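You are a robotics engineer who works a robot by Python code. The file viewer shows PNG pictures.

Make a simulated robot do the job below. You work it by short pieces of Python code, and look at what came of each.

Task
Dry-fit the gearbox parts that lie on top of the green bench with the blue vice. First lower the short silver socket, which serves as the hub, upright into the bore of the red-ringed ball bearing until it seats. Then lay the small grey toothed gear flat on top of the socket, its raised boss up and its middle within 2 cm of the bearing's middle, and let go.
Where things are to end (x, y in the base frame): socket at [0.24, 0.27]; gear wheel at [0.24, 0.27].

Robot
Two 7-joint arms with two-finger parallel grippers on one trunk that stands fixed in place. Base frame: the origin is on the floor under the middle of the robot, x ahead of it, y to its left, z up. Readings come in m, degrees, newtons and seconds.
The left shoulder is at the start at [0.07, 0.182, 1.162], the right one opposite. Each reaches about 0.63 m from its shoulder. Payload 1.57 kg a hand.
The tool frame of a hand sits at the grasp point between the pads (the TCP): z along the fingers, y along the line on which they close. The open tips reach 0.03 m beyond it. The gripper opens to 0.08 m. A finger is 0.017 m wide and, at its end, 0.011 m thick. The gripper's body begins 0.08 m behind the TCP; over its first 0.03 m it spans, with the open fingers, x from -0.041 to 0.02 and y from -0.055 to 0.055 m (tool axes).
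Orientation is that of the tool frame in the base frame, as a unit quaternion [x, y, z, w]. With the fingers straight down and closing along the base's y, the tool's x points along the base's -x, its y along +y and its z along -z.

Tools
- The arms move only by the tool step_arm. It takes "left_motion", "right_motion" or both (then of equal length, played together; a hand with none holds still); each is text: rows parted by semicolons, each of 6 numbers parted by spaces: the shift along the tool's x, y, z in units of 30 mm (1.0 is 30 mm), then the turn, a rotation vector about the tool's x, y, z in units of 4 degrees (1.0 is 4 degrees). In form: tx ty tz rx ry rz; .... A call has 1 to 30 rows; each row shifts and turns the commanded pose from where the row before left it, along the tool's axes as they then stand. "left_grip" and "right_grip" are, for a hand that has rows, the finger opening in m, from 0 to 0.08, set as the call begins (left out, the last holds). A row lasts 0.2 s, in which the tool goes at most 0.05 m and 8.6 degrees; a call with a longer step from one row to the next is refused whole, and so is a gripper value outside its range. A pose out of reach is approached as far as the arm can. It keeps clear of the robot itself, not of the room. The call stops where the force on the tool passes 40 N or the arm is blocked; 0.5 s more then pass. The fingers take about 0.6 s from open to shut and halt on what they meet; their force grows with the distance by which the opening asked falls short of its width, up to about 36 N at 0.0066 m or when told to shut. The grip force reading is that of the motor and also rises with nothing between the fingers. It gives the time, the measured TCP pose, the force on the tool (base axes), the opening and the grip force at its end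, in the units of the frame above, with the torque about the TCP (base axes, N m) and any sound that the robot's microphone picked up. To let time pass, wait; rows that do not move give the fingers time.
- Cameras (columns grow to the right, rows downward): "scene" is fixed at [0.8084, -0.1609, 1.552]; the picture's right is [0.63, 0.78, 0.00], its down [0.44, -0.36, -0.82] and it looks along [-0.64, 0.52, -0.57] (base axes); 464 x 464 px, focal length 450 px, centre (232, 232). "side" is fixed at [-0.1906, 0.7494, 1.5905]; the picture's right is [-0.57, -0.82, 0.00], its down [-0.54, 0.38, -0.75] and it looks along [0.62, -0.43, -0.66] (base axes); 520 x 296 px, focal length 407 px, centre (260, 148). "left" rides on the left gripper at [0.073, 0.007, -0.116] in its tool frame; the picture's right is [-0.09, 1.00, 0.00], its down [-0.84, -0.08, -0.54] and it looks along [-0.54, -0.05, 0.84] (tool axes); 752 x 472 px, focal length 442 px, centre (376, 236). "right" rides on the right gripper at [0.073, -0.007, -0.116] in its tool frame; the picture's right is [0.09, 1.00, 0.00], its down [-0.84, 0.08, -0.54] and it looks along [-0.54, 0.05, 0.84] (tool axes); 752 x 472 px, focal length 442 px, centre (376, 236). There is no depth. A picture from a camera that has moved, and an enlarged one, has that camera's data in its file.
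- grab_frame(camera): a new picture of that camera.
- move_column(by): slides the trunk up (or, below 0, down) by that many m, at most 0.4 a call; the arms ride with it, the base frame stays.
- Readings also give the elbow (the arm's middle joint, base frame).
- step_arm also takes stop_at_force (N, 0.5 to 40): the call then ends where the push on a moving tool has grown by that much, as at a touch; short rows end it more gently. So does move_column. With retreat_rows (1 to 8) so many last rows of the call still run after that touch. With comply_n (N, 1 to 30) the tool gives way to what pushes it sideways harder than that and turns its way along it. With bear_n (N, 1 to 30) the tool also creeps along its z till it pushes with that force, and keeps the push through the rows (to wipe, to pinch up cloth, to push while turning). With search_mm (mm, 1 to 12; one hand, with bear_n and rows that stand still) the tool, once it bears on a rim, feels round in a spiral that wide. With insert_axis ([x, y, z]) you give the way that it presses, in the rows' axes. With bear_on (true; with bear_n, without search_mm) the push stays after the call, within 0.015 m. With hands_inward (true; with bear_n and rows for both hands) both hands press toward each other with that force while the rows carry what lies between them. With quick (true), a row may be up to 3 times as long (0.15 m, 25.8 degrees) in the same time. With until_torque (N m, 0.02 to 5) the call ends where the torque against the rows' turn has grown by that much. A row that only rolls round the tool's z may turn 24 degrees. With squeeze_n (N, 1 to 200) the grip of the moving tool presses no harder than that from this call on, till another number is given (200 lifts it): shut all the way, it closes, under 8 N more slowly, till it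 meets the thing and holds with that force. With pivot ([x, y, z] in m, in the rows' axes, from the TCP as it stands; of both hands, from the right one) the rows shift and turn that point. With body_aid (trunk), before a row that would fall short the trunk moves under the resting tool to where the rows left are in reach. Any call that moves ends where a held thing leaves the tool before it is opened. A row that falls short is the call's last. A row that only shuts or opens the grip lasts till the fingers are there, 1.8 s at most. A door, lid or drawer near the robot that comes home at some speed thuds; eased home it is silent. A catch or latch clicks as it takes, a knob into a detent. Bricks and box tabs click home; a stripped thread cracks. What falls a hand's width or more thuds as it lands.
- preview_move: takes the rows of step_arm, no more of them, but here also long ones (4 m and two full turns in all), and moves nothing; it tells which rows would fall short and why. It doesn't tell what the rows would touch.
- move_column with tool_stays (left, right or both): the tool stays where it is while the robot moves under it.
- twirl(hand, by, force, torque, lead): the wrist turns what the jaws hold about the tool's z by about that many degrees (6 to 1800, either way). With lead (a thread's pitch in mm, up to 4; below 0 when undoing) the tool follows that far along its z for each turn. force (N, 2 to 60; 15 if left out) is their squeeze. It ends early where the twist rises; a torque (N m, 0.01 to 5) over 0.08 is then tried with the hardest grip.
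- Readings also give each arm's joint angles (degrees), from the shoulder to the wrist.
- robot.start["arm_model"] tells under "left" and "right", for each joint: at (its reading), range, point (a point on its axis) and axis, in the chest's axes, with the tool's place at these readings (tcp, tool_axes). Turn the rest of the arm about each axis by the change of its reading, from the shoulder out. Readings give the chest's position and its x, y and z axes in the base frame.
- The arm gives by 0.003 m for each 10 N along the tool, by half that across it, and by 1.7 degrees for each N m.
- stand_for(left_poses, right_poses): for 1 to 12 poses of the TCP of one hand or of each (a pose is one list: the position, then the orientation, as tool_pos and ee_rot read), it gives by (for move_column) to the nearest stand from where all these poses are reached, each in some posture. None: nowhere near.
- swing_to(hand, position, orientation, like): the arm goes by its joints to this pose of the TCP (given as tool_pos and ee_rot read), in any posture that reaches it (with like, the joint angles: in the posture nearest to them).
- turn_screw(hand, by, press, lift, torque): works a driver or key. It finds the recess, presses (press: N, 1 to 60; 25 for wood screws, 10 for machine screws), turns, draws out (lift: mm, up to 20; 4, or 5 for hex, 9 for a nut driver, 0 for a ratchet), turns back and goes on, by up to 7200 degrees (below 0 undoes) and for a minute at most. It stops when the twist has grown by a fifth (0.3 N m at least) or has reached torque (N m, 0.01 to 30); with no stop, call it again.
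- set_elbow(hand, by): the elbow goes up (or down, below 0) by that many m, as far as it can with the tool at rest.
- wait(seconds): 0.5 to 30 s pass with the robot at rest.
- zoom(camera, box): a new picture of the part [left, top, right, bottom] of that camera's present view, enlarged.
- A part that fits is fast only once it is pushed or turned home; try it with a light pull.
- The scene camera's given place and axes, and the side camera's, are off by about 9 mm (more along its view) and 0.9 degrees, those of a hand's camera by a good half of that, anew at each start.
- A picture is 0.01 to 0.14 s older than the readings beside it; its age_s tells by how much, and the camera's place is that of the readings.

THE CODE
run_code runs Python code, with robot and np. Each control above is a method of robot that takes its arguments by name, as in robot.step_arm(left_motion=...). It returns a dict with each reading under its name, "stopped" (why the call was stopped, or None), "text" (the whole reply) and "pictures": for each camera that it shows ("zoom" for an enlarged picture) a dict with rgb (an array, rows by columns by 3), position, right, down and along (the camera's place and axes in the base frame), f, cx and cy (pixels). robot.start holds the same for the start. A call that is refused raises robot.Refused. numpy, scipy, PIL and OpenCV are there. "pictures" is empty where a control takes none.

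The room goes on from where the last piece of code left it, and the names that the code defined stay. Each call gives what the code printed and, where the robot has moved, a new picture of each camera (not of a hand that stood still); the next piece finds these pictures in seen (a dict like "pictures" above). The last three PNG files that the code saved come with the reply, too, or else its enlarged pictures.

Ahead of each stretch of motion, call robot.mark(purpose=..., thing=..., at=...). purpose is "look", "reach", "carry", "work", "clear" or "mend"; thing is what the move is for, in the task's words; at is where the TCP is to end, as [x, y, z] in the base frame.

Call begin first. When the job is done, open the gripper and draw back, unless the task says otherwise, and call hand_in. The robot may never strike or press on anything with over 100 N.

Request:
begin()

```text
The code runs in /workdir/runs/start0.
t: 0.0
left_tool_pos: [0.2572, 0.3159, 1.1622]
left_ee_rot: [0.0, 1.0, 0.0, 0.0]
left_wrist_force: [0.5, 0.6, 1.1]
left_torque: [0.01, 0.0, -0.01]
left_gripper_width: 0.0803
left_grasp_force: 0.1
left_joint angles: [7.1, 123.6, 21.4, 98.0, 129.6, -109.6, 19.5]
left_elbow: [0.0724, 0.3568, 1.2934]
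right_tool_pos: [0.279, 0.0221, 1.1201]
right_ee_rot: [0.0, 1.0, 0.0, -0.001]
right_wrist_force: [0.2, 0.2, 0.2]
right_torque: [-0.02, -0.01, -0.02]
right_gripper_width: 0.0798
right_grasp_force: 0.0
right_joint angles: [113.6, 2.0, -71.4, 87.8, -65.8, 108.7, -86.3]
right_elbow: [0.2732, -0.1686, 1.2558]
trunk travel left (down, up): [-0.8, 0.14]
chest position: [0.002, 0.0017, 1.1635]
chest axes: [[1.0, 0.0, -0.0018], [0.0, 1.0, -0.0018], [0.0018, 0.0018, 1.0]]
at 0 s; pictures: scene, right, left, side
```

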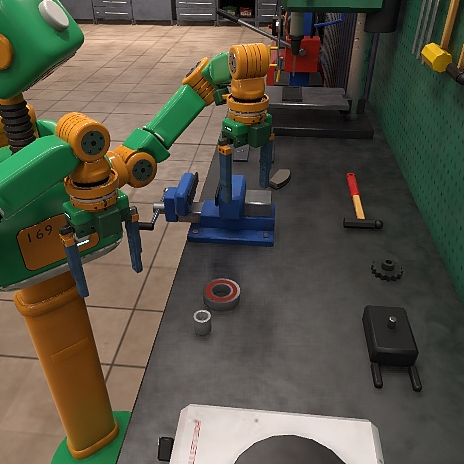

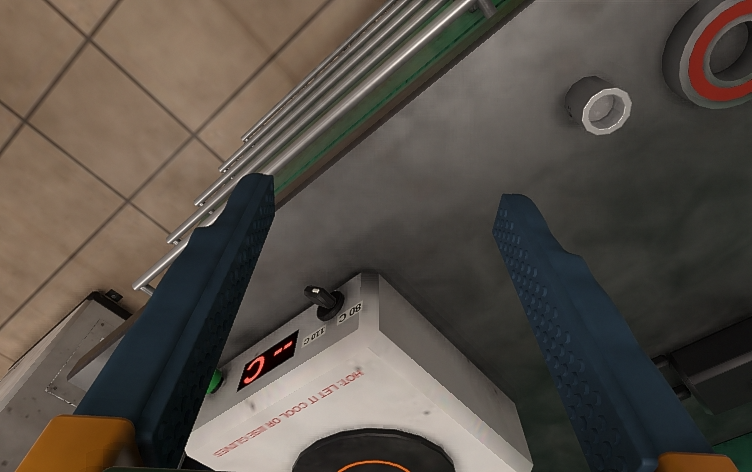

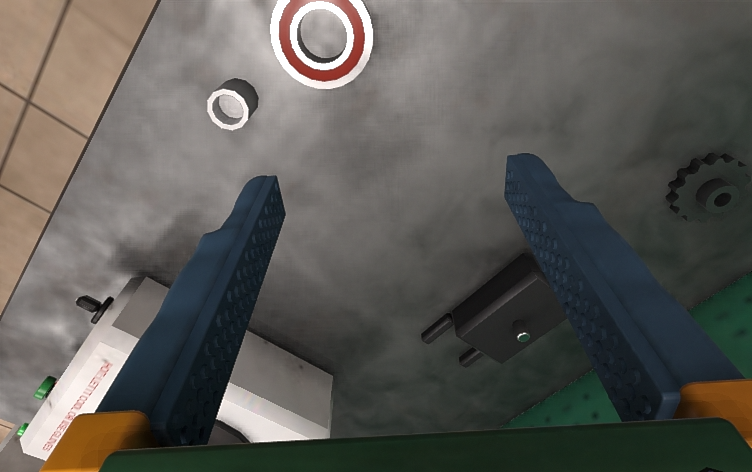

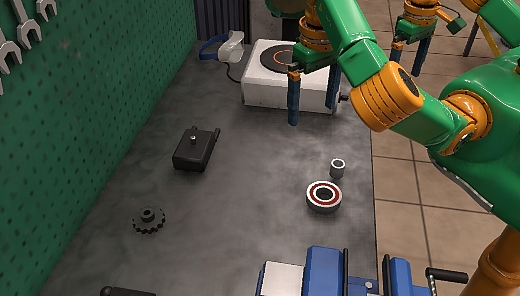

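```python
import numpy as np, json
from PIL import Image
print(robot.start.keys())
for k,v in robot.start['pictures'].items():
    print(k,{a:b for a,b in v.items() if a!='rgb'}, v['rgb'].shape)
print(robot.start['arm_model'])
Z={}
Z['scene1']=robot.zoom(camera='scene',box=[180,265,260,345])['pictures']['zoom']
Z['scene2']=robot.zoom(camera='scene',box=[348,230,428,310])['pictures']['zoom']
Z['side1']=robot.zoom(camera='side',box=[288,148,368,228])['pictures']['zoom']
for k,v in Z.items():
    print(k,{a:b for a,b in v.items() if a!='rgb'}, v['rgb'].shape)
    Image.fromarray(v['rgb']).save(k+'.png')
```

```text
dict_keys(['stopped', 'text', 't', 'left_tool_pos', 'left_ee_rot', 'left_wrist_force', 'left_torque', 'left_gripper_width', 'left_grasp_force', 'left_joint angles', 'left_elbow', 'right_tool_pos', 'right_ee_rot', 'right_wrist_force', 'right_torque', 'right_gripper_width', 'right_grasp_force', 'right_joint angles', 'right_elbow', 'trunk travel left (down, up)', 'chest position', 'chest axes', 'pictures', 'arm_model'])
scene {'position': array([ 0.8084, -0.1609,  1.552 ]), 'right': array([0.6285, 0.7778, 0.    ]), 'down': array([ 0.4442, -0.359 , -0.8208]), 'along': array([-0.6384,  0.5159, -0.5711]), 'f': 449.5, 'cx': 232.0, 'cy': 232.0, 'age_s': 0.112} (464, 464, 3)
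right {'position': array([0.2047, 0.0166, 1.2354]), 'right': array([-0.0934,  0.9957, -0.0026]), 'down': array([0.8363, 0.0799, 0.5425]), 'along': array([ 0.5403,  0.0485, -0.8401]), 'f': 441.7, 'cx': 376.0, 'cy': 236.0, 'age_s': 0.029} (472, 752, 3)
left {'position': array([0.1846, 0.3215, 1.2783]), 'right': array([ 9.300e-02,  9.957e-01, -5.000e-04]), 'down': array([ 0.8368, -0.0779,  0.5419]), 'along': array([ 0.5395, -0.0508, -0.8405]), 'f': 441.7, 'cx': 376.0, 'cy': 236.0, 'age_s': 0.035} (472, 752, 3)
side {'position': array([-0.1906,  0.7494,  1.5905]), 'right': array([-0.5741, -0.8188,  0.    ]), 'down': array([-0.5394,  0.3783, -0.7523]), 'along': array([ 0.6159, -0.4319, -0.6588]), 'f': 406.6, 'cx': 260.0, 'cy': 148.0, 'age_s': 0.114} (296, 520, 3)
{'left': {'at': [7.1, 123.62, 21.39, 98.0, 129.63, -109.6, 19.53], 'range': [[-66.0, 170.0], [-23.0, 147.0], [-147.0, 147.0], [2.0, 144.0], [-164.0, 164.0], [-115.0, 115.0], [-172.0, 172.0]], 'point': [[0.0679, 0.1278, 0.0002], [0.0679, 0.18, 0.0002], [0.0633, 0.2345, 0.0363], [0.0725, 0.3571, 0.1299], [0.131, 0.3545, 0.1651], [0.2525, 0.3111, 0.2113], [0.2527, 0.3113, 0.1563]], 'axis': [[0.0, -1.0, -0.0018], [0.9921, -0.0002, 0.1254], [0.0695, -0.8318, -0.5508], [0.4591, 0.5168, -0.7226], [-0.8867, 0.3165, -0.337], [-0.3348, -0.9423, -0.004], [-0.0029, -0.0032, 1.0]], 'slides': [False, False, False, False, False, False, False], 'tcp': [0.2531, 0.3118, 0.0013], 'tool_axes': [[-1.0, 0.0006, -0.0029], [0.0005, 1.0, 0.0032], [0.0029, 0.0032, -1.0]]}, 'right': {'at': [113.63, 2.03, -71.36, 87.78, -65.83, 108.72, -86.26], 'range': [[-66.0, 170.0], [-23.0, 147.0], [-147.0, 147.0], [2.0, 144.0], [-164.0, 164.0], [-115.0, 115.0], [-172.0, 172.0]], 'point': [[0.0679, -0.1318, -0.0003], [0.0679, -0.1841, -0.0004], [0.1278, -0.1864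, 0.026], [0.2655, -0.1708, 0.0943], [0.282, -0.1115, 0.1239], [0.2734, 0.018, 0.1682], [0.2736, 0.0181, 0.1132]], 'axis': [[0.0, -1.0, -0.0018], [0.4025, 0.0016, -0.9154], [0.9148, -0.0361, 0.4022], [-0.3918, -0.3209, 0.8623], [-0.0625, 0.9443, 0.3231], [-0.9979, -0.0651, -0.0028], [0.0026, 0.0024, -1.0]], 'slides': [False, False, False, False, False, False, False], 'tcp': [0.274, 0.0185, -0.0418], 'tool_axes': [[-1.0, 0.0001, -0.0026], [0.0001, 1.0, 0.0024], [0.0026, 0.0024, -1.0]]}}
scene1 {'position': array([ 0.8084, -0.1609,  1.552 ]), 'right': array([0.6285, 0.7778, 0.    ]), 'down': array([ 0.4442, -0.359 , -0.8208]), 'along': array([-0.6384,  0.5159, -0.5711]), 'f': 2607.2, 'cx': 301.6, 'cy': -191.4, 'age_s': 0.112} (464, 464, 3)
scene2 {'position': array([ 0.8084, -0.1609,  1.552 ]), 'right': array([0.6285, 0.7778, 0.    ]), 'down': array([ 0.4442, -0.359 , -0.8208]), 'along': array([-0.6384,  0.5159, -0.5711]), 'f': 2607.2, 'cx': -672.8, 'cy': 11.6, 'age_s': 0.112} (464, 464, 3)
side1 {'position': array([-0.1906,  0.7494,  1.5905]), 'right': array([-0.5741, -0.8188,  0.    ]), 'down': array([-0.5394,  0.3783, -0.7523]), 'along': array([ 0.6159, -0.4319, -0.6588]), 'f': 1504.5, 'cx': 8.4, 'cy': 0.0, 'age_s': 0.114} (296, 520, 3)
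at 0 s; pictures: scene1.png, scene2.png, side1.png
```

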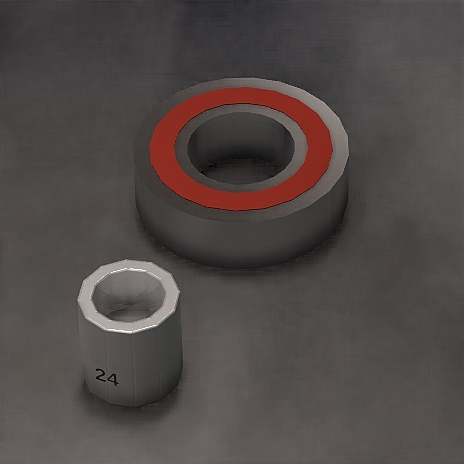

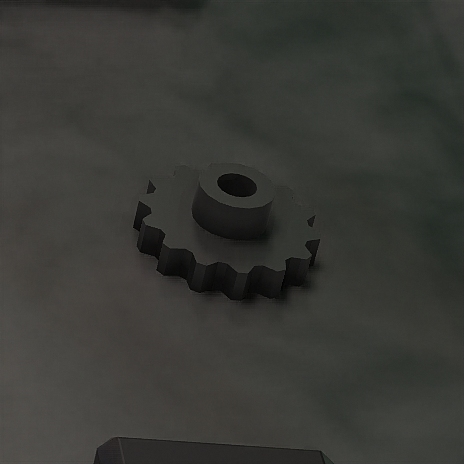

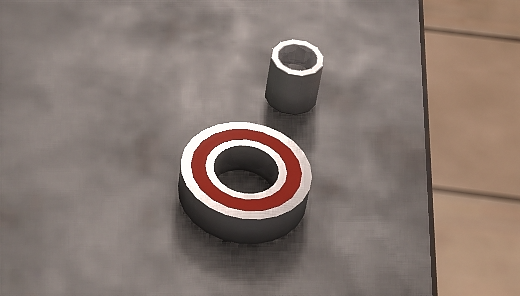

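```python
Z['left1']=robot.zoom(camera='left',box=[190,0,400,140])['pictures']['zoom']
Z['right1']=robot.zoom(camera='right',box=[552,0,752,140])['pictures']['zoom']
Z['left2']=robot.zoom(camera='left',box=[632,135,752,235])['pictures']['zoom']
Z['side2']=robot.zoom(camera='side',box=[110,195,190,245])['pictures']['zoom']
for k in ['left1','right1','left2','side2']:
    v=Z[k]
    print(k,{a:b for a,b in v.items() if a!='rgb'}, v['rgb'].shape)
for k in ['side2','left1','right1','left2']:
    Image.fromarray(Z[k]['rgb']).save(k+'.png')
```

```text
left1 {'position': array([0.1846, 0.3215, 1.2783]), 'right': array([ 9.300e-02,  9.957e-01, -5.000e-04]), 'down': array([ 0.8368, -0.0779,  0.5419]), 'along': array([ 0.5395, -0.0508, -0.8405]), 'f': 1489.3, 'cx': 649.1, 'cy': 795.7, 'age_s': 0.035} (472, 752, 3)
right1 {'position': array([0.2047, 0.0166, 1.2354]), 'right': array([-0.0934,  0.9957, -0.0026]), 'down': array([0.8363, 0.0799, 0.5425]), 'along': array([ 0.5403,  0.0485, -0.8401]), 'f': 1489.3, 'cx': -515.7, 'cy': 795.7, 'age_s': 0.029} (472, 752, 3)
left2 {'position': array([0.1846, 0.3215, 1.2783]), 'right': array([ 9.300e-02,  9.957e-01, -5.000e-04]), 'down': array([ 0.8368, -0.0779,  0.5419]), 'along': array([ 0.5395, -0.0508, -0.8405]), 'f': 2085.0, 'cx': -1022.7, 'cy': 476.7, 'age_s': 0.035} (472, 752, 3)
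side2 {'position': array([-0.1906,  0.7494,  1.5905]), 'right': array([-0.5741, -0.8188,  0.    ]), 'down': array([-0.5394,  0.3783, -0.7523]), 'along': array([ 0.6159, -0.4319, -0.6588]), 'f': 2407.2, 'cx': 911.2, 'cy': -278.2, 'age_s': 0.114} (296, 520, 3)
at 0 s; pictures: left1.png, right1.png, left2.png
```

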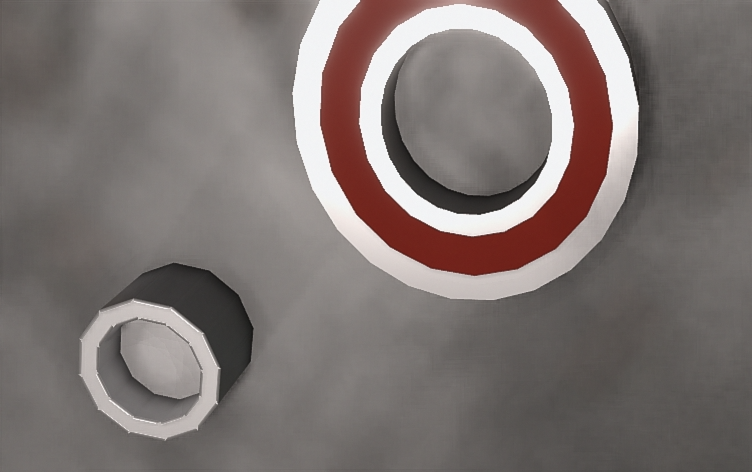

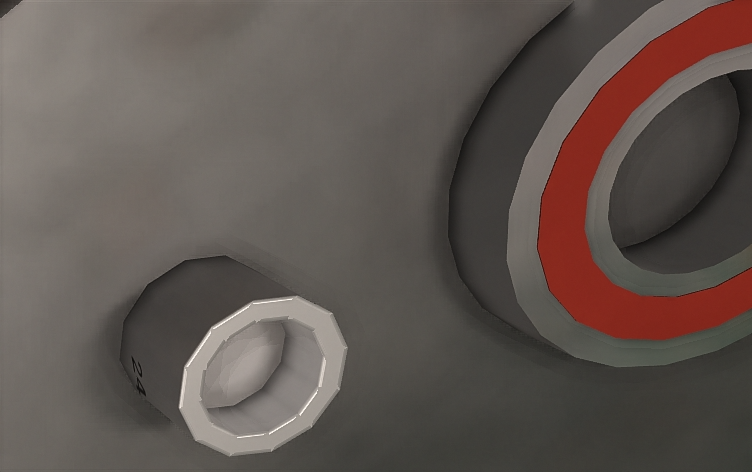

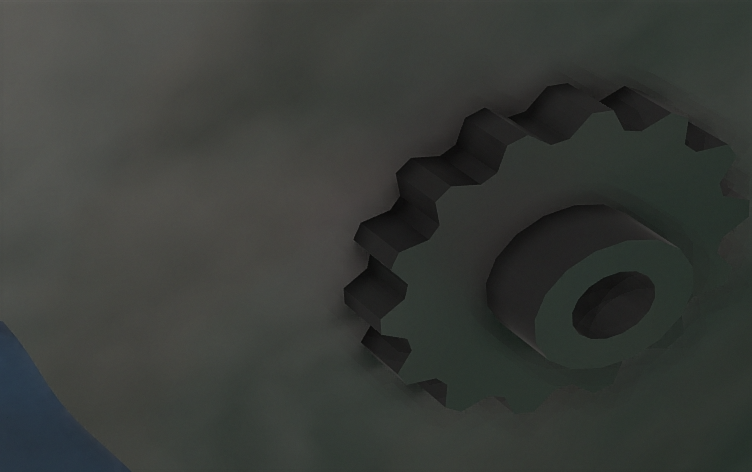

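View /workdir/runs/start0/side2.png

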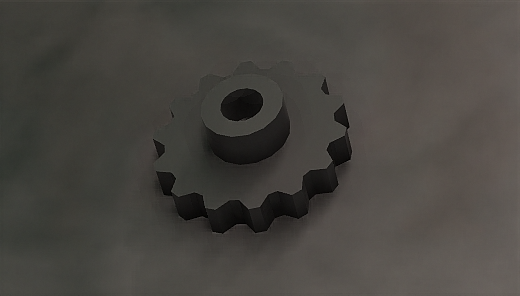

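```python
def ray(c,u,v):
    d=np.array(c['along'])+np.array(c['right'])*(u-c['cx'])/c['f']+np.array(c['down'])*(v-c['cy'])/c['f']
    return np.array(c['position'],float),d/np.linalg.norm(d)
def tri(obs):
    A=np.zeros((3,3));b=np.zeros(3)
    for c,u,v in obs:
        p,d=ray(c,u,v);M=np.eye(3)-np.outer(d,d);A+=M;b+=M@p
    X=np.linalg.solve(A,b)
    res=[]
    for c,u,v in obs:
        p,d=ray(c,u,v);M=np.eye(3)-np.outer(d,d);res.append(np.round(M@(X-p),4))
    return X,res
def onz(c,u,v,z):
    p,d=ray(c,u,v);return p+d*(z-p[2])/d[2]
def proj(c,X):
    r=np.array(X)-c['position'];w=r@c['along']
    return np.array([c['cx']+c['f']*(r@c['right'])/w,c['cy']+c['f']*(r@c['down'])/w])
np.set_printoptions(precision=4,suppress=True)
so=[(Z['scene1'],129,296),(Z['side1'],297,58),(Z['left1'],150,369),(Z['right1'],263,376)]
print('socket top',tri(so)); print(tri(so[2:]))
be=[(Z['scene1'],241,147),(Z['side1'],246,170),(Z['left1'],466,120)]
print('bearing top',tri(be))
ge=[(Z['scene2'],236,185),(Z['left2'],614,305)]
print('gear boss',tri(ge))
```

```text
socket top (array([0.2841, 0.189 , 0.9174]), [array([-0.0005,  0.0013,  0.0011]), array([ 0.0006,  0.0012, -0.0006]), array([ 0.0019, -0.0009,  0.0009]), array([-0.002 , -0.0016, -0.0014])])
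(array([0.2839, 0.1904, 0.9185]), [array([0.0021, 0.    , 0.0006]), array([-0.0021, -0.    , -0.0006])])
bearing top (array([0.2371, 0.2722, 0.9031]), [array([-0.0005,  0.0005,  0.0008]), array([-0.0006,  0.0011, -0.0012]), array([ 0.0012, -0.0016,  0.0004])])
gear boss (array([0.4086, 0.6244, 0.911 ]), [array([0.0005, 0.0016, 0.0016]), array([-0.0005, -0.0016, -0.0016])])
at 0 s; pictures: none, as the robot has not moved
```

```python
ge=[(Z['scene2'],236,185),(Z['left2'],614,305),(Z['side2'],242,104)]
print('gear boss',tri(ge))
def circ(c,pts,z):
    P=np.array([onz(c,u,v,z)[:2] for u,v in pts])
    A=np.c_[2*P,np.ones(len(P))];s=np.linalg.lstsq(A,(P**2).sum(1),rcond=None)[0]
    r=np.sqrt(s[2]+s[0]**2+s[1]**2)
    return s[:2],2*r,np.round(np.linalg.norm(P-s[:2],axis=1)-r,4)
print('sock top L',circ(Z['left1'],[(134,299),(172,306),(203,333),(220,369),(218,404),(197,430),(165,439),(129,431),(97,407),(80,374),(82,339),(102,311)],0.9175))
print('sock top R',circ(Z['right1'],[(298,296),(332,313),(347,347),(338,388),(311,425),(271,450),(230,455),(196,440),(179,407),(185,366),(212,327),(254,302)],0.9175))
for z in [0.87,0.875,0.88,0.885]:
  print(z,'sock bot L',circ(Z['left1'],[(143,272),(175,263),(209,270),(238,294),(253,328),(251,361)],z)[:2],
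   'R',circ(Z['right1'],[(222,255),(185,259),(147,284),(124,320),(120,358)],z)[:2])
print('bearing outer',circ(Z['left1'],[(293,95),(298,48),(320,0),(311,178),(365,255),(448,297),(494,299),(573,269),(624,200),(638,112),(611,20)],0.903))
print('bearing bore',circ(Z['left1'],[(381,118),(403,52),(461,29),(525,57),(552,125),(531,189),(474,214),(405,184)],0.903))
for z in [0.875,0.88,0.885]:
  print(z,'bore bottom',circ(Z['left1'],[(395,97),(404,138),(437,181),(480,196),(522,184),(545,162)],z)[:2])
print('boss',circ(Z['left2'],[(536,330),(548,284),(600,246),(640,239),(680,252),(693,282),(672,332),(620,364),(570,367)],0.911))
for z in [0.89,0.895,0.9]:
  print(z,'teeth',circ(Z['left2'],[(381,325),(393,268),(437,205),(510,146),(604,112),(680,115),(728,152),(408,380),(458,411),(522,412)],z))
```

```text
gear boss (array([0.4091, 0.6237, 0.9122]), [array([0.0005, 0.0018, 0.0019]), array([ 0.0004, -0.0017, -0.0011]), array([-0.0009, -0.0001, -0.0008])])
sock top L (array([0.2824, 0.1902]), np.float64(0.034288186829283154), array([ 0.0001,  0.0003, -0.0002, -0.0001,  0.0001,  0.0001, -0.0001,
       -0.0001,  0.0001,  0.0002, -0.0002, -0.0002]))
sock top R (array([0.2869, 0.1912]), np.float64(0.034646278839083236), array([ 0.0001,  0.0001,  0.0002, -0.0002, -0.0001,  0.    ,  0.    ,
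        0.0001,  0.0001, -0.    , -0.    , -0.0002]))
0.87 sock bot L (array([0.2855, 0.186 ]), np.float64(0.03597249414773399)) R (array([0.2893, 0.1965]), np.float64(0.03531194072179981))
0.875 sock bot L (array([0.2843, 0.1876]), np.float64(0.035531978667102636)) R (array([0.2882, 0.1941]), np.float64(0.034828745035952506))
0.88 sock bot L (array([0.283 , 0.1893]), np.float64(0.0350914631864797)) R (array([0.287 , 0.1916]), np.float64(0.03434554935010278))
0.885 sock bot L (array([0.2818, 0.191 ]), np.float64(0.03465094770585952)) R (array([0.2858, 0.1891]), np.float64(0.03386235366425545))
bearing outer (array([0.2366, 0.274 ]), np.float64(0.08008514235768192), array([ 0.0001,  0.0004,  0.0001, -0.0005, -0.0002,  0.0001,  0.0001,
        0.0004, -0.    , -0.0003, -0.0001]))
bearing bore (array([0.2368, 0.2738]), np.float64(0.03996751363675594), array([-0.0002,  0.0002, -0.0002,  0.0001, -0.0001,  0.0002, -0.0002,
        0.0002]))
0.875 bore bottom (array([0.2374, 0.2737]), np.float64(0.040767954968216114))
0.88 bore bottom (array([0.2367, 0.2743]), np.float64(0.04026252532565544))
0.885 bore bottom (array([0.2361, 0.2749]), np.float64(0.039757095683111476))
boss (array([0.4101, 0.6271]), np.float64(0.02978165517583143), array([-0.0007,  0.0007,  0.0005, -0.0003, -0.0006, -0.0003,  0.0007,
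        0.0003, -0.0005]))
0.89 teeth (array([0.4132, 0.6312]), np.float64(0.07031071640944107), array([ 0.0002,  0.0001, -0.0004,  0.    ,  0.0003,  0.0004, -0.0005,
       -0.0005,  0.0003,  0.    ]))
0.895 teeth (array([0.4102, 0.6272]), np.float64(0.06940535050152181), array([ 0.0002,  0.0001, -0.0004,  0.    ,  0.0003,  0.0004, -0.0005,
       -0.0005,  0.0003,  0.    ]))
0.9 teeth (array([0.4073, 0.6232]), np.float64(0.06849998459357078), array([ 0.0002,  0.0001, -0.0004,  0.    ,  0.0003,  0.0004, -0.0005,
       -0.0005,  0.0003,  0.    ]))
at 0 s; pictures: none, as the robot has not moved
```

```python
from scipy.spatial.transform import Rotation as Rot
from scipy.optimize import least_squares
AM=robot.start['arm_model']['left']
CH=np.array(robot.start['chest position']); CA=np.array(robot.start['chest axes']).T
q0=np.array(AM['at']);PT=np.array(AM['point']);AX=np.array(AM['axis']);AX/=np.linalg.norm(AX,axis=1)[:,None]
RG=np.array(AM['range'])
def fk(q,dz=0,full=False):
    R=np.eye(3);t=np.zeros(3);pts=[]
    for i in range(7):
        pts.append(CH+[0,0,dz]+CA@(R@PT[i]+t))
        Ri=Rot.from_rotvec(AX[i]*np.radians(q[i]-q0[i])).as_matrix()
        ti=PT[i]-Ri@PT[i]
        t=R@ti+t;R=R@Ri
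    p=CH+[0,0,dz]+CA@(R@np.array(AM['tcp'])+t);Rt=CA@R@np.array(AM['tool_axes']).T
    return (p,Rt,np.array(pts)) if full else (p,Rt)
print(fk(q0,full=True))
def ori(yaw,tilt,flip=False):
    R=Rot.from_euler('z',yaw,degrees=True)*Rot.from_euler('y',-tilt,degrees=True)*Rot.from_quat([0,1,0,0])
    if flip:R=R*Rot.from_euler('z',180,degrees=True)
    return R
print(ori(52,45).as_matrix())
for tilt in [0,20,30,35,40,45,50,55,60]:
    R=ori(52.5,tilt);tip=np.array([0.409,0.625,0.904]);p=tip-R.apply([0,0,0.022])
    try:
        r=robot.stand_for(left_poses=[list(map(float,p))+list(map(float,R.as_quat()))]);print(tilt,r['text'])
    except Exception as e:print(tilt,e)
S=robot.start['pictures']
print('edge',[onz(S['scene'],u,v,0.88) for u,v in [(117,460),(160,320),(187,240)]])
print('vice base',[onz(S['scene'],u,v,0.88) for u,v in [(188,242),(273,247),(274,215)]])
Z['scene3']=robot.zoom(camera='scene',box=[130,130,310,310])['pictures']['zoom']
Z['side3']=robot.zoom(camera='side',box=[240,160,480,296])['pictures']['zoom']
```

```text
(array([0.2551, 0.3135, 1.1638]), array([[-1.    ,  0.0005,  0.0011],
       [ 0.0006,  1.    ,  0.0014],
       [-0.0011,  0.0014, -1.    ]]), array([[0.0699, 0.1295, 1.1633],
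       [0.0699, 0.1817, 1.1633],
       [0.0654, 0.2363, 1.1993],
       [0.0747, 0.359 , 1.2926],
       [0.1333, 0.3565, 1.3277],
       [0.2549, 0.3132, 1.3738],
       [0.255 , 0.3133, 1.3188]]))
[[-0.4353 -0.788   0.4353]
 [-0.5572  0.6157  0.5572]
 [-0.7071  0.     -0.7071]]
0 by: None
20 by: None
30 by: None
35 by: None
40 by: None
45 by: -0.1
50 by: -0.1
55 by: -0.1
60 by: -0.1
edge [array([ 0.4178, -0.0692,  0.88  ]), array([0.2096, 0.1339, 0.88  ]), array([0.0128, 0.3343, 0.88  ])]
vice base [array([0.0216, 0.3314, 0.88  ]), array([0.1726, 0.4846, 0.88  ]), array([0.0662, 0.5884, 0.88  ])]
at 0 s; pictures: scene, side, 018_zoom.png, 019_zoom.png
```

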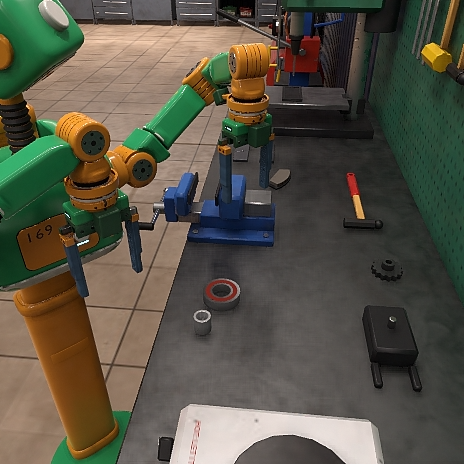

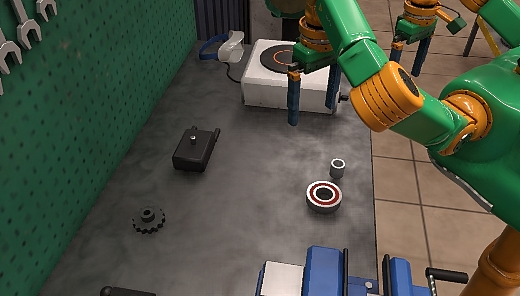

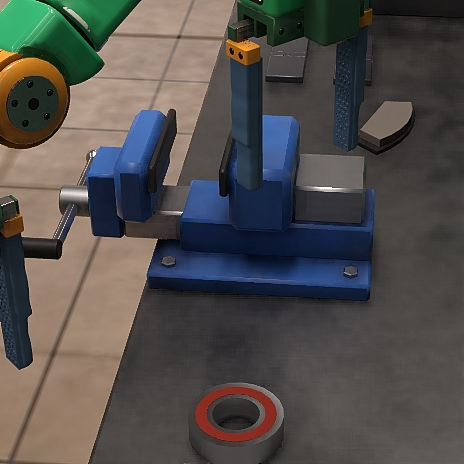

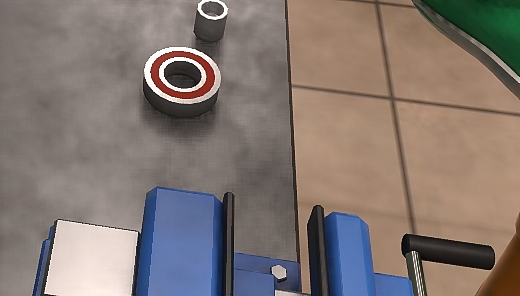

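```python
print('vice jaw top corner',tri([(Z['scene3'],290,153),(Z['side3'],157,187)]))
print('jaw plate',tri([(Z['scene3'],223,167),(Z['side3'],229,194)]))
print('moving plate',tri([(Z['scene3'],153,168),(Z['side3'],318,207)]))
print('knob',tri([(Z['scene3'],57,249),(Z['side3'],411,246)]))
print('anvil',tri([(Z['scene3'],364,189),(Z['side3'],57,221)]))
print('bolt',tri([(Z['scene3'],168,260),(Z['side3'],279,271)]))
print('black box pin',tri([(S['scene'],393,319),(S['side'],193,137),(S['left'],523,337)]))
print('heater corner',tri([(S['scene'],188,406),(S['right'],379,334),(S['left'],131,338)]))
def ik(p,R,qi,dz=0,w=0.002):
    Rm=R.as_matrix()
    def f(q):
        pp,RR=fk(q,dz)
        return np.r_[(pp-p)*100,Rot.from_matrix(RR@Rm.T).as_rotvec()*20,(q-qi)*w]
    s=least_squares(f,np.clip(qi,RG[:,0]+3.01,RG[:,1]-3.01),bounds=(RG[:,0]+3,RG[:,1]-3))
    pp,RR,pts=fk(s.x,dz,True)
    return s.x,np.linalg.norm(pp-p),np.degrees(Rot.from_matrix(RR@Rm.T).magnitude()),pts
for dz in [0,-0.05,-0.1,-0.15]:
  for tilt in [40,42,45,50,55]:
    R=ori(52.5,tilt);tip=np.array([0.409,0.625,0.904]);p=tip-R.apply([0,0,0.022])
    q,e,a,pts=ik(p,R,q0,dz)
    print(dz,tilt,np.round(q),round(e,4),round(a,1),pts[3],pts[5])
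```

```text
vice jaw top corner (array([0.0904, 0.4486, 1.0215]), [array([-0.0017, -0.0018,  0.0002]), array([ 0.0017,  0.0018, -0.0002])])
jaw plate (array([0.0573, 0.3985, 1.0096]), [array([ 0.0001,  0.0001, -0.    ]), array([-0.0001, -0.0001,  0.    ])])
moving plate (array([0.0114, 0.3495, 1.006 ]), [array([-0.0008, -0.0009,  0.0003]), array([ 0.0008,  0.0009, -0.0003])])
knob (array([-0.0329,  0.2625,  0.9286]), [array([-0.0013, -0.0014,  0.0008]), array([ 0.0013,  0.0014, -0.0008])])
anvil (array([0.1313, 0.5103, 0.978 ]), [array([-0., -0., -0.]), array([0., 0., 0.])])
bolt (array([0.0214, 0.3549, 0.9041]), [array([-0.0002, -0.0002,  0.    ]), array([ 0.0002,  0.0002, -0.    ])])
black box pin (array([0.5371, 0.4413, 0.9477]), [array([0.0001, 0.001 , 0.001 ]), array([-0.0009,  0.0005, -0.0013]), array([ 0.0008, -0.0015,  0.0003])])
heater corner (array([0.4713, 0.0441, 0.9709]), [array([ 0.0072,  0.0088, -0.0013]), array([0.    , 0.0006, 0.0001]), array([-0.0073, -0.0094,  0.0012])])
0 40 [ 51.  60. -28.  31.  46. -48.  18.] 0.0001 0.0 [0.1737 0.3659 1.1041] [0.3181 0.5066 1.0817]
0 42 [ 44.  62. -24.  38.  44. -48.  23.] 0.0001 0.0 [0.1619 0.3697 1.0967] [0.3144 0.5018 1.0764]
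0 45 [ 35.  63. -20.  45.  41. -46.  30.] 0.0 0.0 [0.1484 0.3729 1.089 ] [0.3091 0.4948 1.0681]
0 50 [ 24.  63. -13.  53.  34. -42.  39.] 0.0 0.0 [0.1319 0.3745 1.0785] [0.3008 0.484  1.0532]
0 55 [ 16.  61.  -6.  58.  24. -39.  46.] 0.0 0.0 [0.1206 0.3718 1.0658] [0.2933 0.4742 1.0371]
-0.05 40 [ 54.  64. -25.  40.  44. -59.  20.] 0.0001 0.0 [0.1646 0.3747 1.0686] [0.3181 0.5066 1.0817]
-0.05 42 [ 47.  66. -22.  46.  43. -58.  24.] 0.0001 0.0 [0.1544 0.378  1.0627] [0.3144 0.5018 1.0764]
-0.05 45 [ 38.  68. -18.  52.  42. -56.  30.] 0.0 0.0 [0.1412 0.3815 1.0568] [0.3091 0.4948 1.0681]
-0.05 50 [ 25.  70. -12.  61.  38. -51.  39.] 0.0 0.0 [0.1237 0.3851 1.0504] [0.3008 0.484  1.0531]
-0.05 55 [ 14.  70.  -5.  67.  31. -47.  47.] 0.0 0.0 [0.1109 0.3856 1.043 ] [0.2933 0.4742 1.0371]
-0.1 40 [ 65.  65. -27.  41.  40. -68.  17.] 0.0001 0.0 [0.1689 0.3761 1.0386] [0.3181 0.5066 1.0817]
-0.1 42 [ 58.  67. -23.  47.  41. -67.  21.] 0.0001 0.0 [0.1587 0.38   1.0312] [0.3144 0.5018 1.0764]
-0.1 45 [ 48.  70. -19.  54.  42. -65.  26.] 0.0 0.0 [0.1447 0.3844 1.0241] [0.3091 0.4948 1.068 ]
-0.1 50 [ 33.  73. -13.  64.  41. -59.  35.] 0.0 0.0 [0.1244 0.3897 1.019 ] [0.3008 0.484  1.0531]
-0.1 55 [ 18.  76.  -6.  70.  38. -54.  45.] 0.0 0.0 [0.1083 0.3931 1.0182] [0.2933 0.4742 1.0371]
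-0.15 40 [-49. 121.  17.  34. 119. -49.  18.] 0.0001 0.0 [0.1719 0.3663 1.0742] [0.3182 0.5066 1.0817]
-0.15 42 [-43. 118.  14.  42. 111. -46.  25.] 0.0 0.0 [0.1593 0.3712 1.0789] [0.3145 0.5018 1.0764]
-0.15 45 [-35. 116.  11.  51. 100. -43.  34.] 0.0 0.0 [0.1445 0.377  1.0804] [0.3091 0.4948 1.0681]
-0.15 50 [-27. 109.  10.  62.  79. -42.  47.] 0.0 0.0 [0.1238 0.3866 1.0708] [0.3008 0.484  1.0532]
-0.15 55 [ 32.  78.  -9.  71.  40. -62.  38.] 0.0 0.0 [0.1151 0.3943 0.9823] [0.2933 0.4742 1.0371]
at 0 s; pictures: none, as the robot has not moved
```

```python
pts=[(134,299),(172,306),(203,333),(220,369),(218,404),(197,430),(165,439),(129,431),(97,407),(80,374),(82,339),(102,311)]
P=np.array([onz(Z['left1'],u,v,0.9175)[:2] for u,v in pts]);P-=P.mean(0)
print('corner angles mod 30',np.round(np.degrees(np.arctan2(P[:,1],P[:,0]))%30,1))
for yaw in [-20,-30,-45,-60,-75,-90]:
    R=ori(yaw,45);tip=np.array([0.237,0.273,0.945]);p=tip-R.apply([0,0,0.022])
    q,e,a,pp=ik(p,R,q0,0)
    r=robot.stand_for(left_poses=[list(map(float,p))+list(map(float,R.as_quat()))])
    print(yaw,np.round(q),round(e,4),round(a,1),'elbow',pp[3],'wrist',pp[5],'cam',p+R.apply([0.073,0.007,-0.116]),r['text'])
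Z['fl']=robot.zoom(camera='left',box=[190,160,330,280])['pictures']['zoom']
Z['fr']=robot.zoom(camera='left',box=[480,140,620,260])['pictures']['zoom']
Z['scf']=robot.zoom(camera='scene',box=[205,125,285,205])['pictures']['zoom']
```

```text
corner angles mod 30 [27.  27.3 27.2 26.4 26.5 26.1 26.8 26.7 25.9 27.1 27.3 26.3]
-20 [  75.  144. -110.  141.  121.  -26.  -59.] 0.0122 3.7 elbow [-0.0904  0.3272  1.1998] wrist [0.0847 0.3531 1.1008] cam [0.0992 0.3306 0.991 ] by: 0.1
-30 [  79.  143. -107.  141.  117.  -34.  -58.] 0.0 0.0 elbow [-0.0899  0.33    1.1887] wrist [0.095  0.355  1.1092] cam [0.1113 0.3537 0.991 ] by: 0.0
-45 [  75.  133. -102.  129.  133.  -44.  -79.] 0.0 0.0 elbow [-0.0599  0.3559  1.1946] wrist [0.1211 0.3889 1.1092] cam [0.1364 0.3834 0.991 ] by: 0.0
-60 [ -29.   36.   61.  118.  100. -108.  -63.] 0.0 0.0 elbow [-0.0012  0.3267  1.0145] wrist [0.155  0.415  1.1091] cam [0.1685 0.4057 0.991 ] by: 0.0
-75 [ -25.   47.   52.  108.  104. -111.  -74.] 0.0 0.0 elbow [0.0238 0.3525 1.0333] wrist [0.1945 0.4314 1.1091] cam [0.2051 0.4189 0.991 ] by: 0.0
-90 [ -19.   57.   39.   98.  108. -112.  -86.] 0.0 0.0 elbow [0.0514 0.3734 1.0577] wrist [0.237  0.437  1.1091] cam [0.244  0.4222 0.991 ] by: 0.0
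at 0 s; pictures: scene, side, 027_zoom.png, 028_zoom.png, 029_zoom.png
```

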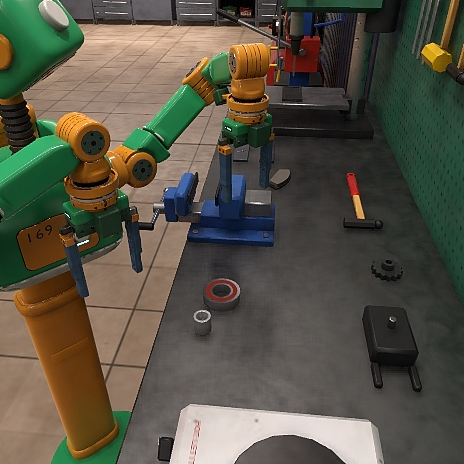

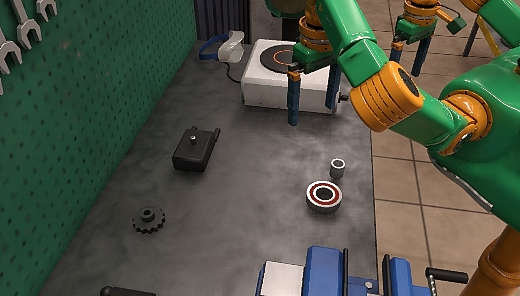

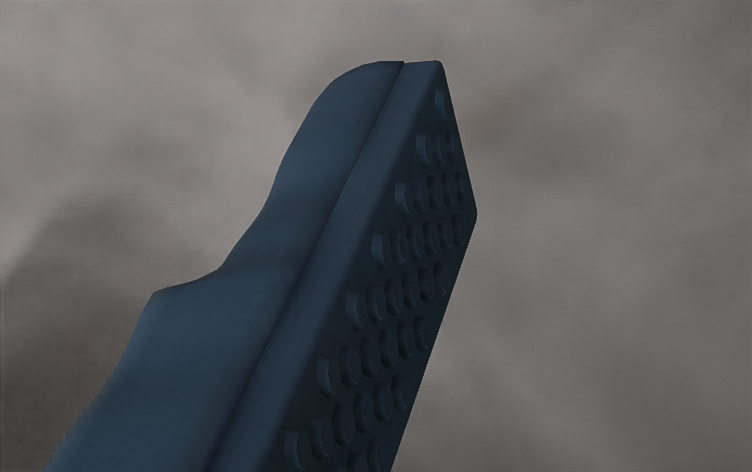

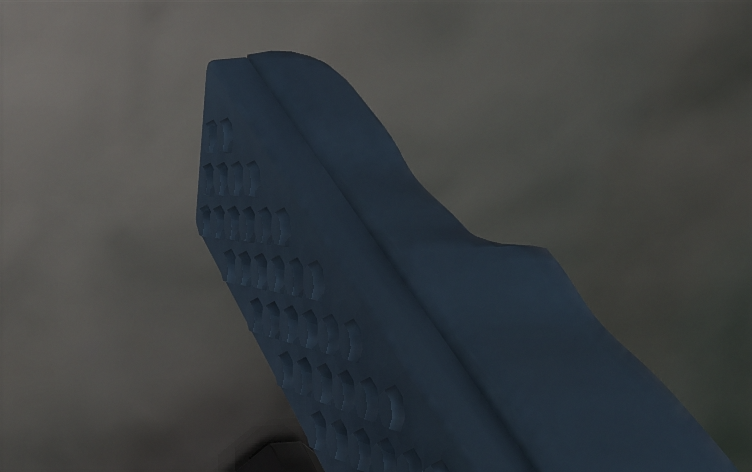

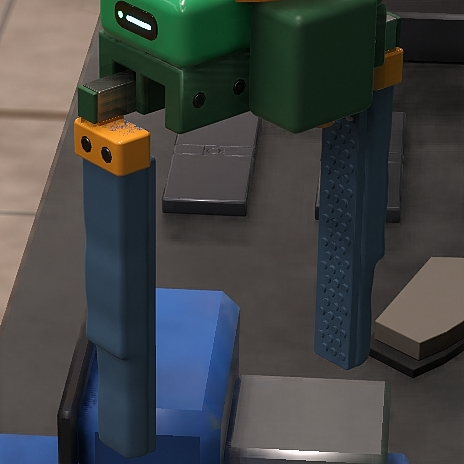

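```python
p0=np.array(robot.start['left_tool_pos']);R0=Rot.from_quat(robot.start['left_ee_rot'])
for c,u,v,y in [(Z['fl'],441,61,-0.04),(Z['fl'],478,216,-0.04),(Z['fr'],207,61,0.04),(Z['fr'],196,228,0.04)]:
    p,d=ray(c,u,v);p=R0.inv().apply(p-p0);d=R0.inv().apply(d)
    print('on z=.03',p+d*(0.03-p[2])/d[2],' on y',p+d*(y-p[1])/d[1])
def rows_between(poses,p,R):
    out=[]
    for pn,Rn in poses:
        t=R.inv().apply(pn-p)/0.03;r=np.degrees((R.inv()*Rn).as_rotvec())/4
        out.append(' '.join('%.4f'%x for x in np.r_[t,r]));p,R=pn,Rn
    return '; '.join(out)
def gp(yaw,tilt,tip):
    R=ori(yaw,tilt);return (np.array(tip)-R.apply([0,0,0.022]),R)
for ys in [12,-18]:
 for yp in [-45,-60]:
  plan=[(np.array([0.284,0.19,1.0]),ori(ys,0)),(np.array([0.284,0.19,0.936]),ori(ys,0)),(np.array([0.284,0.19,0.975]),ori(ys,0)),
      (np.array([0.237,0.273,0.975]),ori(ys,0)),(np.array([0.237,0.273,0.936]),ori(ys,0)),(np.array([0.237,0.273,0.99]),ori(ys,0)),
      gp(30,22,[0.31,0.43,0.99]),gp(52,45,[0.385,0.595,0.955]),gp(52,45,[0.409,0.625,0.91]),gp(52,45,[0.40,0.61,0.97]),
      gp(20,45,[0.40,0.50,0.99]),gp(-15,45,[0.35,0.38,0.99]),gp(yp,45,[0.237,0.273,0.975]),gp(yp,45,[0.237,0.273,0.945])]
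  r=robot.preview_move(left_motion=rows_between(plan,p0,R0));print(ys,yp,r['text'])
```

```text
on z=.03 [ 0.0081 -0.0366  0.03  ]  on y [ 0.0029 -0.04    0.0417]
on z=.03 [-0.0085 -0.0366  0.03  ]  on y [-0.015  -0.04    0.0418]
on z=.03 [0.0081 0.0458 0.03  ]  on y [0.0175 0.04   0.0088]
on z=.03 [-0.0088  0.0459  0.03  ]  on y [0.0032 0.04   0.0085]
12 -45 every row is in reach
12 -60 every row is in reach
-18 -45 every row is in reach
-18 -60 every row is in reach
at 0 s; pictures: scene, side
```

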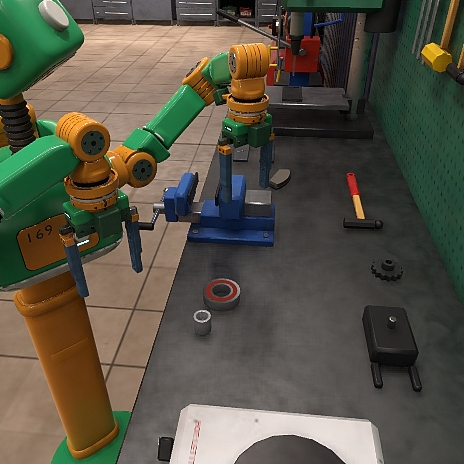

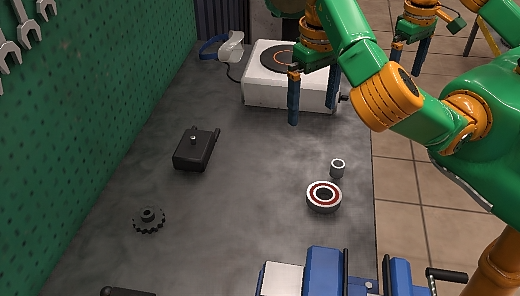

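```python
from scipy.interpolate import CubicSpline
from scipy.spatial.transform import RotationSpline, Slerp
last=robot.start
def cur(): return np.array(last['left_tool_pos']),Rot.from_quat(last['left_ee_rot'])
def path(wps,vmax=0.035,wmax=6.5,nmin=3,start=None):
    p,R=start or cur()
    Ps=[p]+[np.array(w[0],float) for w in wps];Rs=[R]+[w[1] for w in wps]
    seg=[max(np.linalg.norm(Ps[i+1]-Ps[i])/vmax,np.degrees((Rs[i].inv()*Rs[i+1]).magnitude())/wmax,1e-3) for i in range(len(wps))]
    s=np.r_[0,np.cumsum(seg)]
    cs=CubicSpline(s,np.array(Ps),bc_type='natural');RR=Rot.concatenate(Rs)
    rs=RotationSpline(s,RR) if len(wps)>1 else Slerp(s,RR)
    n=int(max(nmin,np.ceil(s[-1])+2))
    k=np.arange(n)+0.5;w=np.minimum(1,np.minimum(k,n-k)/2.0)
    u=np.clip(np.cumsum(w)/w.sum()*s[-1],0,s[-1])
    return [(cs(x),rs(x)) for x in u]
def go(poses,grip=None,extra='',**kw):
    global last
    p,R=cur()
    a=dict(left_motion=rows_between(poses,p,R)+extra,**kw)
    if grip is not None:a['left_grip']=grip
    last=robot.step_arm(**a);show();return last
def show():
    print({k:last[k] for k in last if k.startswith('left_') or k in('stopped','t','chest position')})
    print([l for l in last['text'].split('\n') if not(l.startswith('left_') or l.startswith('right_'))])
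Rs_=ori(11.7,0)
robot.mark(purpose='reach',thing='short silver socket',at=[0.284,0.188,0.936])
ps=path([([0.279,0.212,1.05],ori(9.5,0)),([0.284,0.188,0.985],Rs_)])
for p,R in ps:print(p)
go(ps,grip=0.056)
```

```text
[0.2585 0.3096 1.157 ]
[0.2624 0.2909 1.1412]
[0.2675 0.2669 1.1196]
[0.2722 0.2447 1.0967]
[0.2762 0.2253 1.0721]
[0.2795 0.2096 1.0452]
[0.282  0.1978 1.0158]
[0.2835 0.1904 0.9927]
[0.284 0.188 0.985]
{'stopped': None, 't': 2.4, 'left_tool_pos': [0.2841, 0.1877, 0.9859], 'left_ee_rot': [-0.1, 0.995, -0.001, 0.0], 'left_wrist_force': [-0.5, -0.1, 0.5], 'left_torque': [0.02, 0.0, 0.01], 'left_gripper_width': 0.0558, 'left_grasp_force': 0.2, 'left_joint angles': [-32.6, 134.1, 31.7, 131.7, 113.1, -60.3, 71.4], 'left_elbow': [0.1731, 0.3317, 1.2887], 'chest position': [0.0013, 0.0029, 1.1638]}
['t: 2.4', "left joints allow a turn about the tool's z of: [250.0, -110.0]", 'trunk travel left (down, up): [-0.8, 0.14]', 'chest position: [0.0013, 0.0029, 1.1638]', 'chest axes: [[1.0, 0.0, -0.0022], [0.0, 1.0, -0.0014], [0.0022, 0.0014, 1.0]]']
at 2 s; pictures: scene, left, side
```

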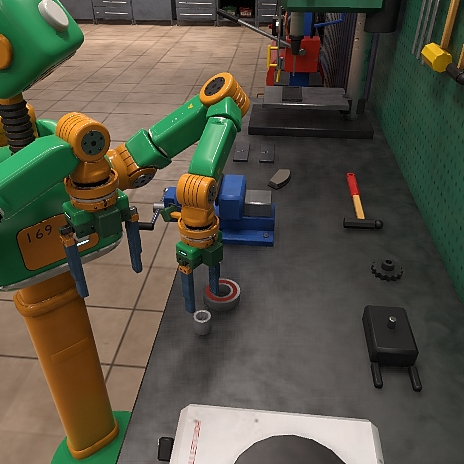

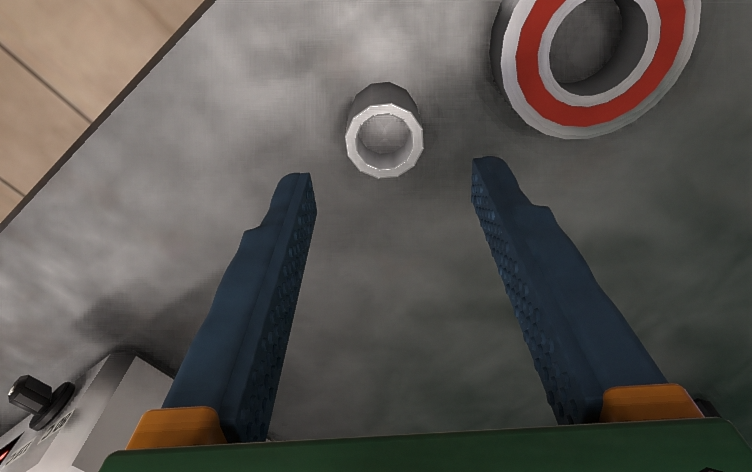

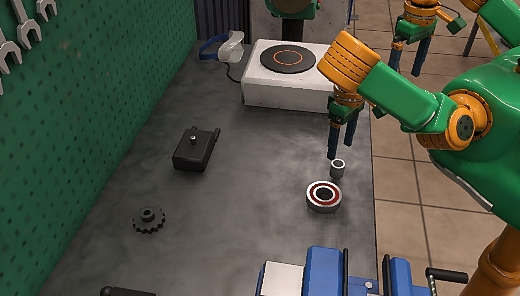

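```python
pA,RA=cur()
Z['a1']=robot.zoom(camera='left',box=[290,70,510,225])['pictures']['zoom']
Z['a2']=robot.zoom(camera='left',box=[480,0,720,150])['pictures']['zoom']
Z['a3']=robot.zoom(camera='scene',box=[168,265,248,345])['pictures']['zoom']
for k in ['a1','a2','a3']:
    Image.fromarray(Z[k]['rgb']).save(k+'.png');print({a:b for a,b in Z[k].items() if a!='rgb'})
```

```text
{'position': array([0.2106, 0.1791, 1.101 ]), 'right': array([-0.1087,  0.9941,  0.    ]), 'down': array([0.8353, 0.0913, 0.5422]), 'along': array([ 0.5389,  0.059 , -0.8403]), 'f': 1345.1, 'cx': 302.9, 'cy': 505.5, 'age_s': 0.054}
{'position': array([0.2106, 0.1791, 1.101 ]), 'right': array([-0.1087,  0.9941,  0.    ]), 'down': array([0.8353, 0.0913, 0.5422]), 'along': array([ 0.5389,  0.059 , -0.8403]), 'f': 1384.1, 'cx': -325.9, 'cy': 739.5, 'age_s': 0.054}
{'position': array([ 0.8084, -0.1609,  1.552 ]), 'right': array([0.6285, 0.7778, 0.    ]), 'down': array([ 0.4442, -0.359 , -0.8208]), 'along': array([-0.6384,  0.5159, -0.5711]), 'f': 2607.2, 'cx': 371.2, 'cy': -191.4, 'age_s': 0.065}
at 2 s; pictures: a1.png, a2.png, a3.png
```

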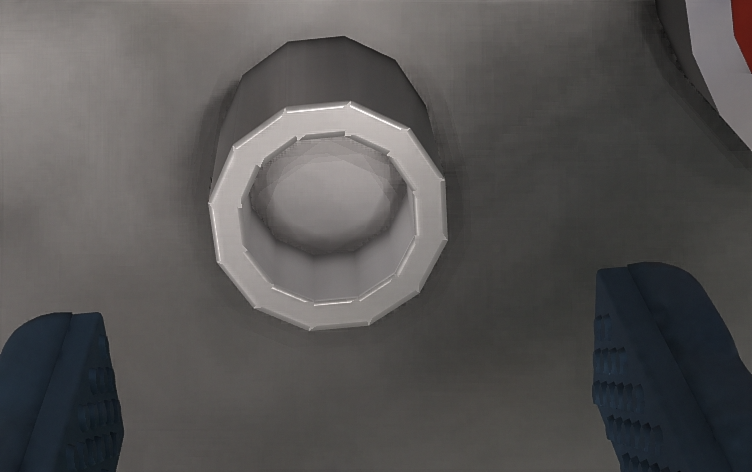

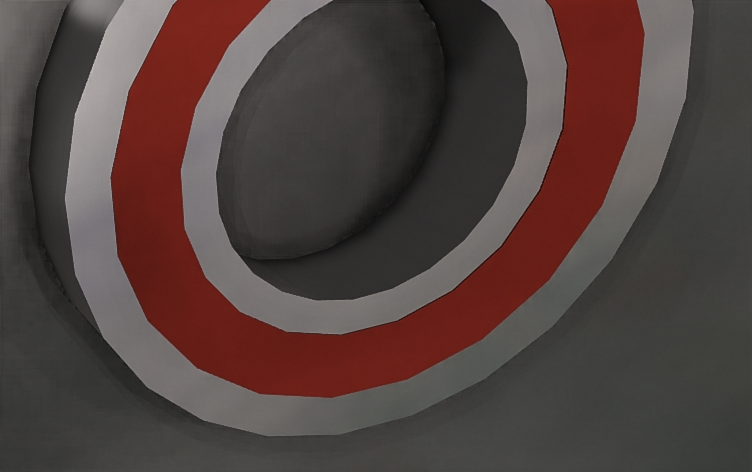

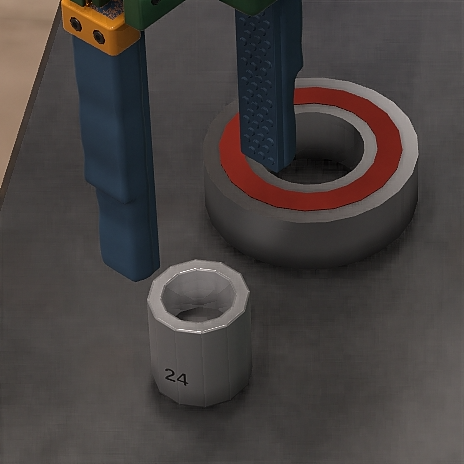

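```python
# observations: (camera key, group, kind, points)
def camcorr(c,e):
    M=np.array([c['right'],c['down'],c['along']]).T
    M2=M@Rot.from_rotvec(np.radians(e[3:])).as_matrix()
    d=dict(c);d['position']=np.array(c['position'])+M@(e[:3]*1e-3);d['right'],d['down'],d['along']=M2.T
    return d
OB=[('left1','L','st',[(134,299),(172,306),(203,333),(220,369),(218,404),(197,430),(165,439),(129,431),(97,407),(80,374),(82,339),(102,311)]),
('left1','L','sb',[(143,272),(175,263),(209,270),(238,294),(253,328),(251,361)]),
('right1','R','st',[(298,296),(332,313),(347,347),(338,388),(311,425),(271,450),(230,455),(196,440),(179,407),(185,366),(212,327),(254,302)]),
('right1','R','sb',[(222,255),(185,259),(147,284),(124,320),(120,358)]),
('left1','L','bo',[(293,95),(298,48),(311,178),(365,255),(448,297),(494,299),(573,269),(624,200),(638,112),(611,20)]),
('left1','L','bi',[(381,118),(403,52),(461,29),(525,57),(552,125),(531,189),(474,214),(405,184)]),
('left1','L','bb',[(395,97),(404,138),(437,181),(480,196),(522,184),(545,162)]),
('a1','L','st',[(286,107),(350,101),(410,128),(444,179),(447,239),(420,293),(370,325),(309,330),(254,308),(217,263),(209,204),(233,147)]),
('a1','L','sb',[(242,76),(287,42),(344,36),(396,60),(426,106)]),
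('a2','L','bo',[(106,31),(75,114),(65,199),(75,275),(103,338),(147,387),(204,420),(269,435),(340,434),(413,414),(485,378),(552,326),(611,260),(657,183),(686,98),(693,12)]),
('a2','L','bi',[(216,177),(219,218),(232,245),(252,272),(282,290),(318,300),(355,299),(393,289),(431,268),(466,239),(495,204),(516,165),(527,124),(527,82),(517,42),(497,11),(242,90),(224,132)]),
('a2','L','bb',[(248,258),(290,258),(330,247),(390,205),(432,140),(445,80),(434,25)]),
('a3','S','st',[(147,296),(153,277),(171,264),(196,260),(222,263),(242,275),(251,293),(245,312),(226,326),(201,334),(174,329),(154,316)]),
('a3','S','sb',[(160,392),(179,404),(204,407),(229,400),(246,386)]),
('a3','S','bo',[(204,147),(311,77),(418,147),(311,222)]),
('side1','D','st',[(270,57),(297,39),(324,59),(297,76)]),
('side1','D','bo',[(181,168),(246,122),(312,172),(246,219)]),
]
FT=[('fl','L',p0,R0,0.0803,[(441,61,1,-1),(478,216,-1,-1)]),('fr','L',p0,R0,0.0803,[(207,61,1,1),(196,228,-1,1)]),
    ('a1','L',pA,RA,0.0558,[(102,313,1,-1),(124,432,-1,-1),(598,269,1,1),(593,400,-1,1)]),
    ('a3','S',pA,RA,0.0558,[(158,268,-1,-1),(243,153,1,1),(276,173,-1,1)])]
G=['L','R','S','D'];sig={'L':(3,.35),'R':(3,.35),'S':(6,.6),'D':(6,.6)}
def unpack(x):
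    E={g:x[6*i:6*i+6] for i,g in enumerate(G)};return E,x[24:]
def res(x):
    E,o=unpack(x);sx,sy,sz,sd,bz0,bx,by,bz,bo,bi,fw,fo=o[:12];r=[]
    K={'st':(sx,sy,sz,sd),'sb':(sx,sy,bz0,sd),'bo':(bx,by,bz,bo),'bi':(bx,by,bz,bi),'bb':(bx,by,bz0,bi)}
    for k,g,kind,pts in OB:
        c=camcorr(Z[k],E[g]);cx,cy,z,D=K[kind]
        for u,v in pts:r.append((np.linalg.norm(onz(c,u,v,z)[:2]-[cx,cy])-D/2)/(0.0004 if g in 'LR' else 0.0008))
    for k,g,p,R,w,pts in FT:
        c=camcorr(Z[k],E[g])
        for u,v,sx_,sy_ in pts:
            X=p+R.apply([sx_*fw,sy_*(w/2+fo),0.03]);pp,d=ray(c,u,v)
            r+=list(np.cross(X-pp,d)/(0.0004 if g=='L' else 0.001))
    for g in G:r+=list(E[g][:3]/sig[g][0])+list(E[g][3:]/sig[g][1])
    r+=[(fw-0.0083)/0.0004,fo/0.0007]
    return np.array(r)
x0=np.r_[np.zeros(24),0.284,0.189,0.917,0.0345,0.881,0.237,0.273,0.903,0.08,0.04,0.0083,0]
s=least_squares(res,x0,x_scale=np.r_[np.ones(24),np.ones(12)*1e-3]);E,o=unpack(s.x)
print(E);print(o);print(np.sqrt(np.mean(s.fun**2)))
print(np.sqrt(np.diag(np.linalg.inv(s.jac.T@s.jac)))[24:])
```

```text
{'L': array([-4.8681,  1.7411,  3.43  ,  0.4441, -0.0301,  0.068 ]), 'R': array([-2.7783, -4.4521,  0.6849,  0.1995, -0.1348, -0.1681]), 'S': array([-1.5491,  0.5316, -1.7467,  0.0579, -0.0767,  0.0375]), 'D': array([ 0.5817, -0.8622,  2.9583, -0.1391,  0.1392,  0.2074])}
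[0.2819 0.1857 0.9159 0.0344 0.8799 0.2363 0.2694 0.9031 0.0794 0.0397
 0.0082 0.0005]
0.61450748352198
[0.0003 0.0002 0.0006 0.0002 0.0007 0.0005 0.0003 0.0007 0.0002 0.0002
 0.0001 0.0002]
at 2 s; pictures: none, as the robot has not moved
```

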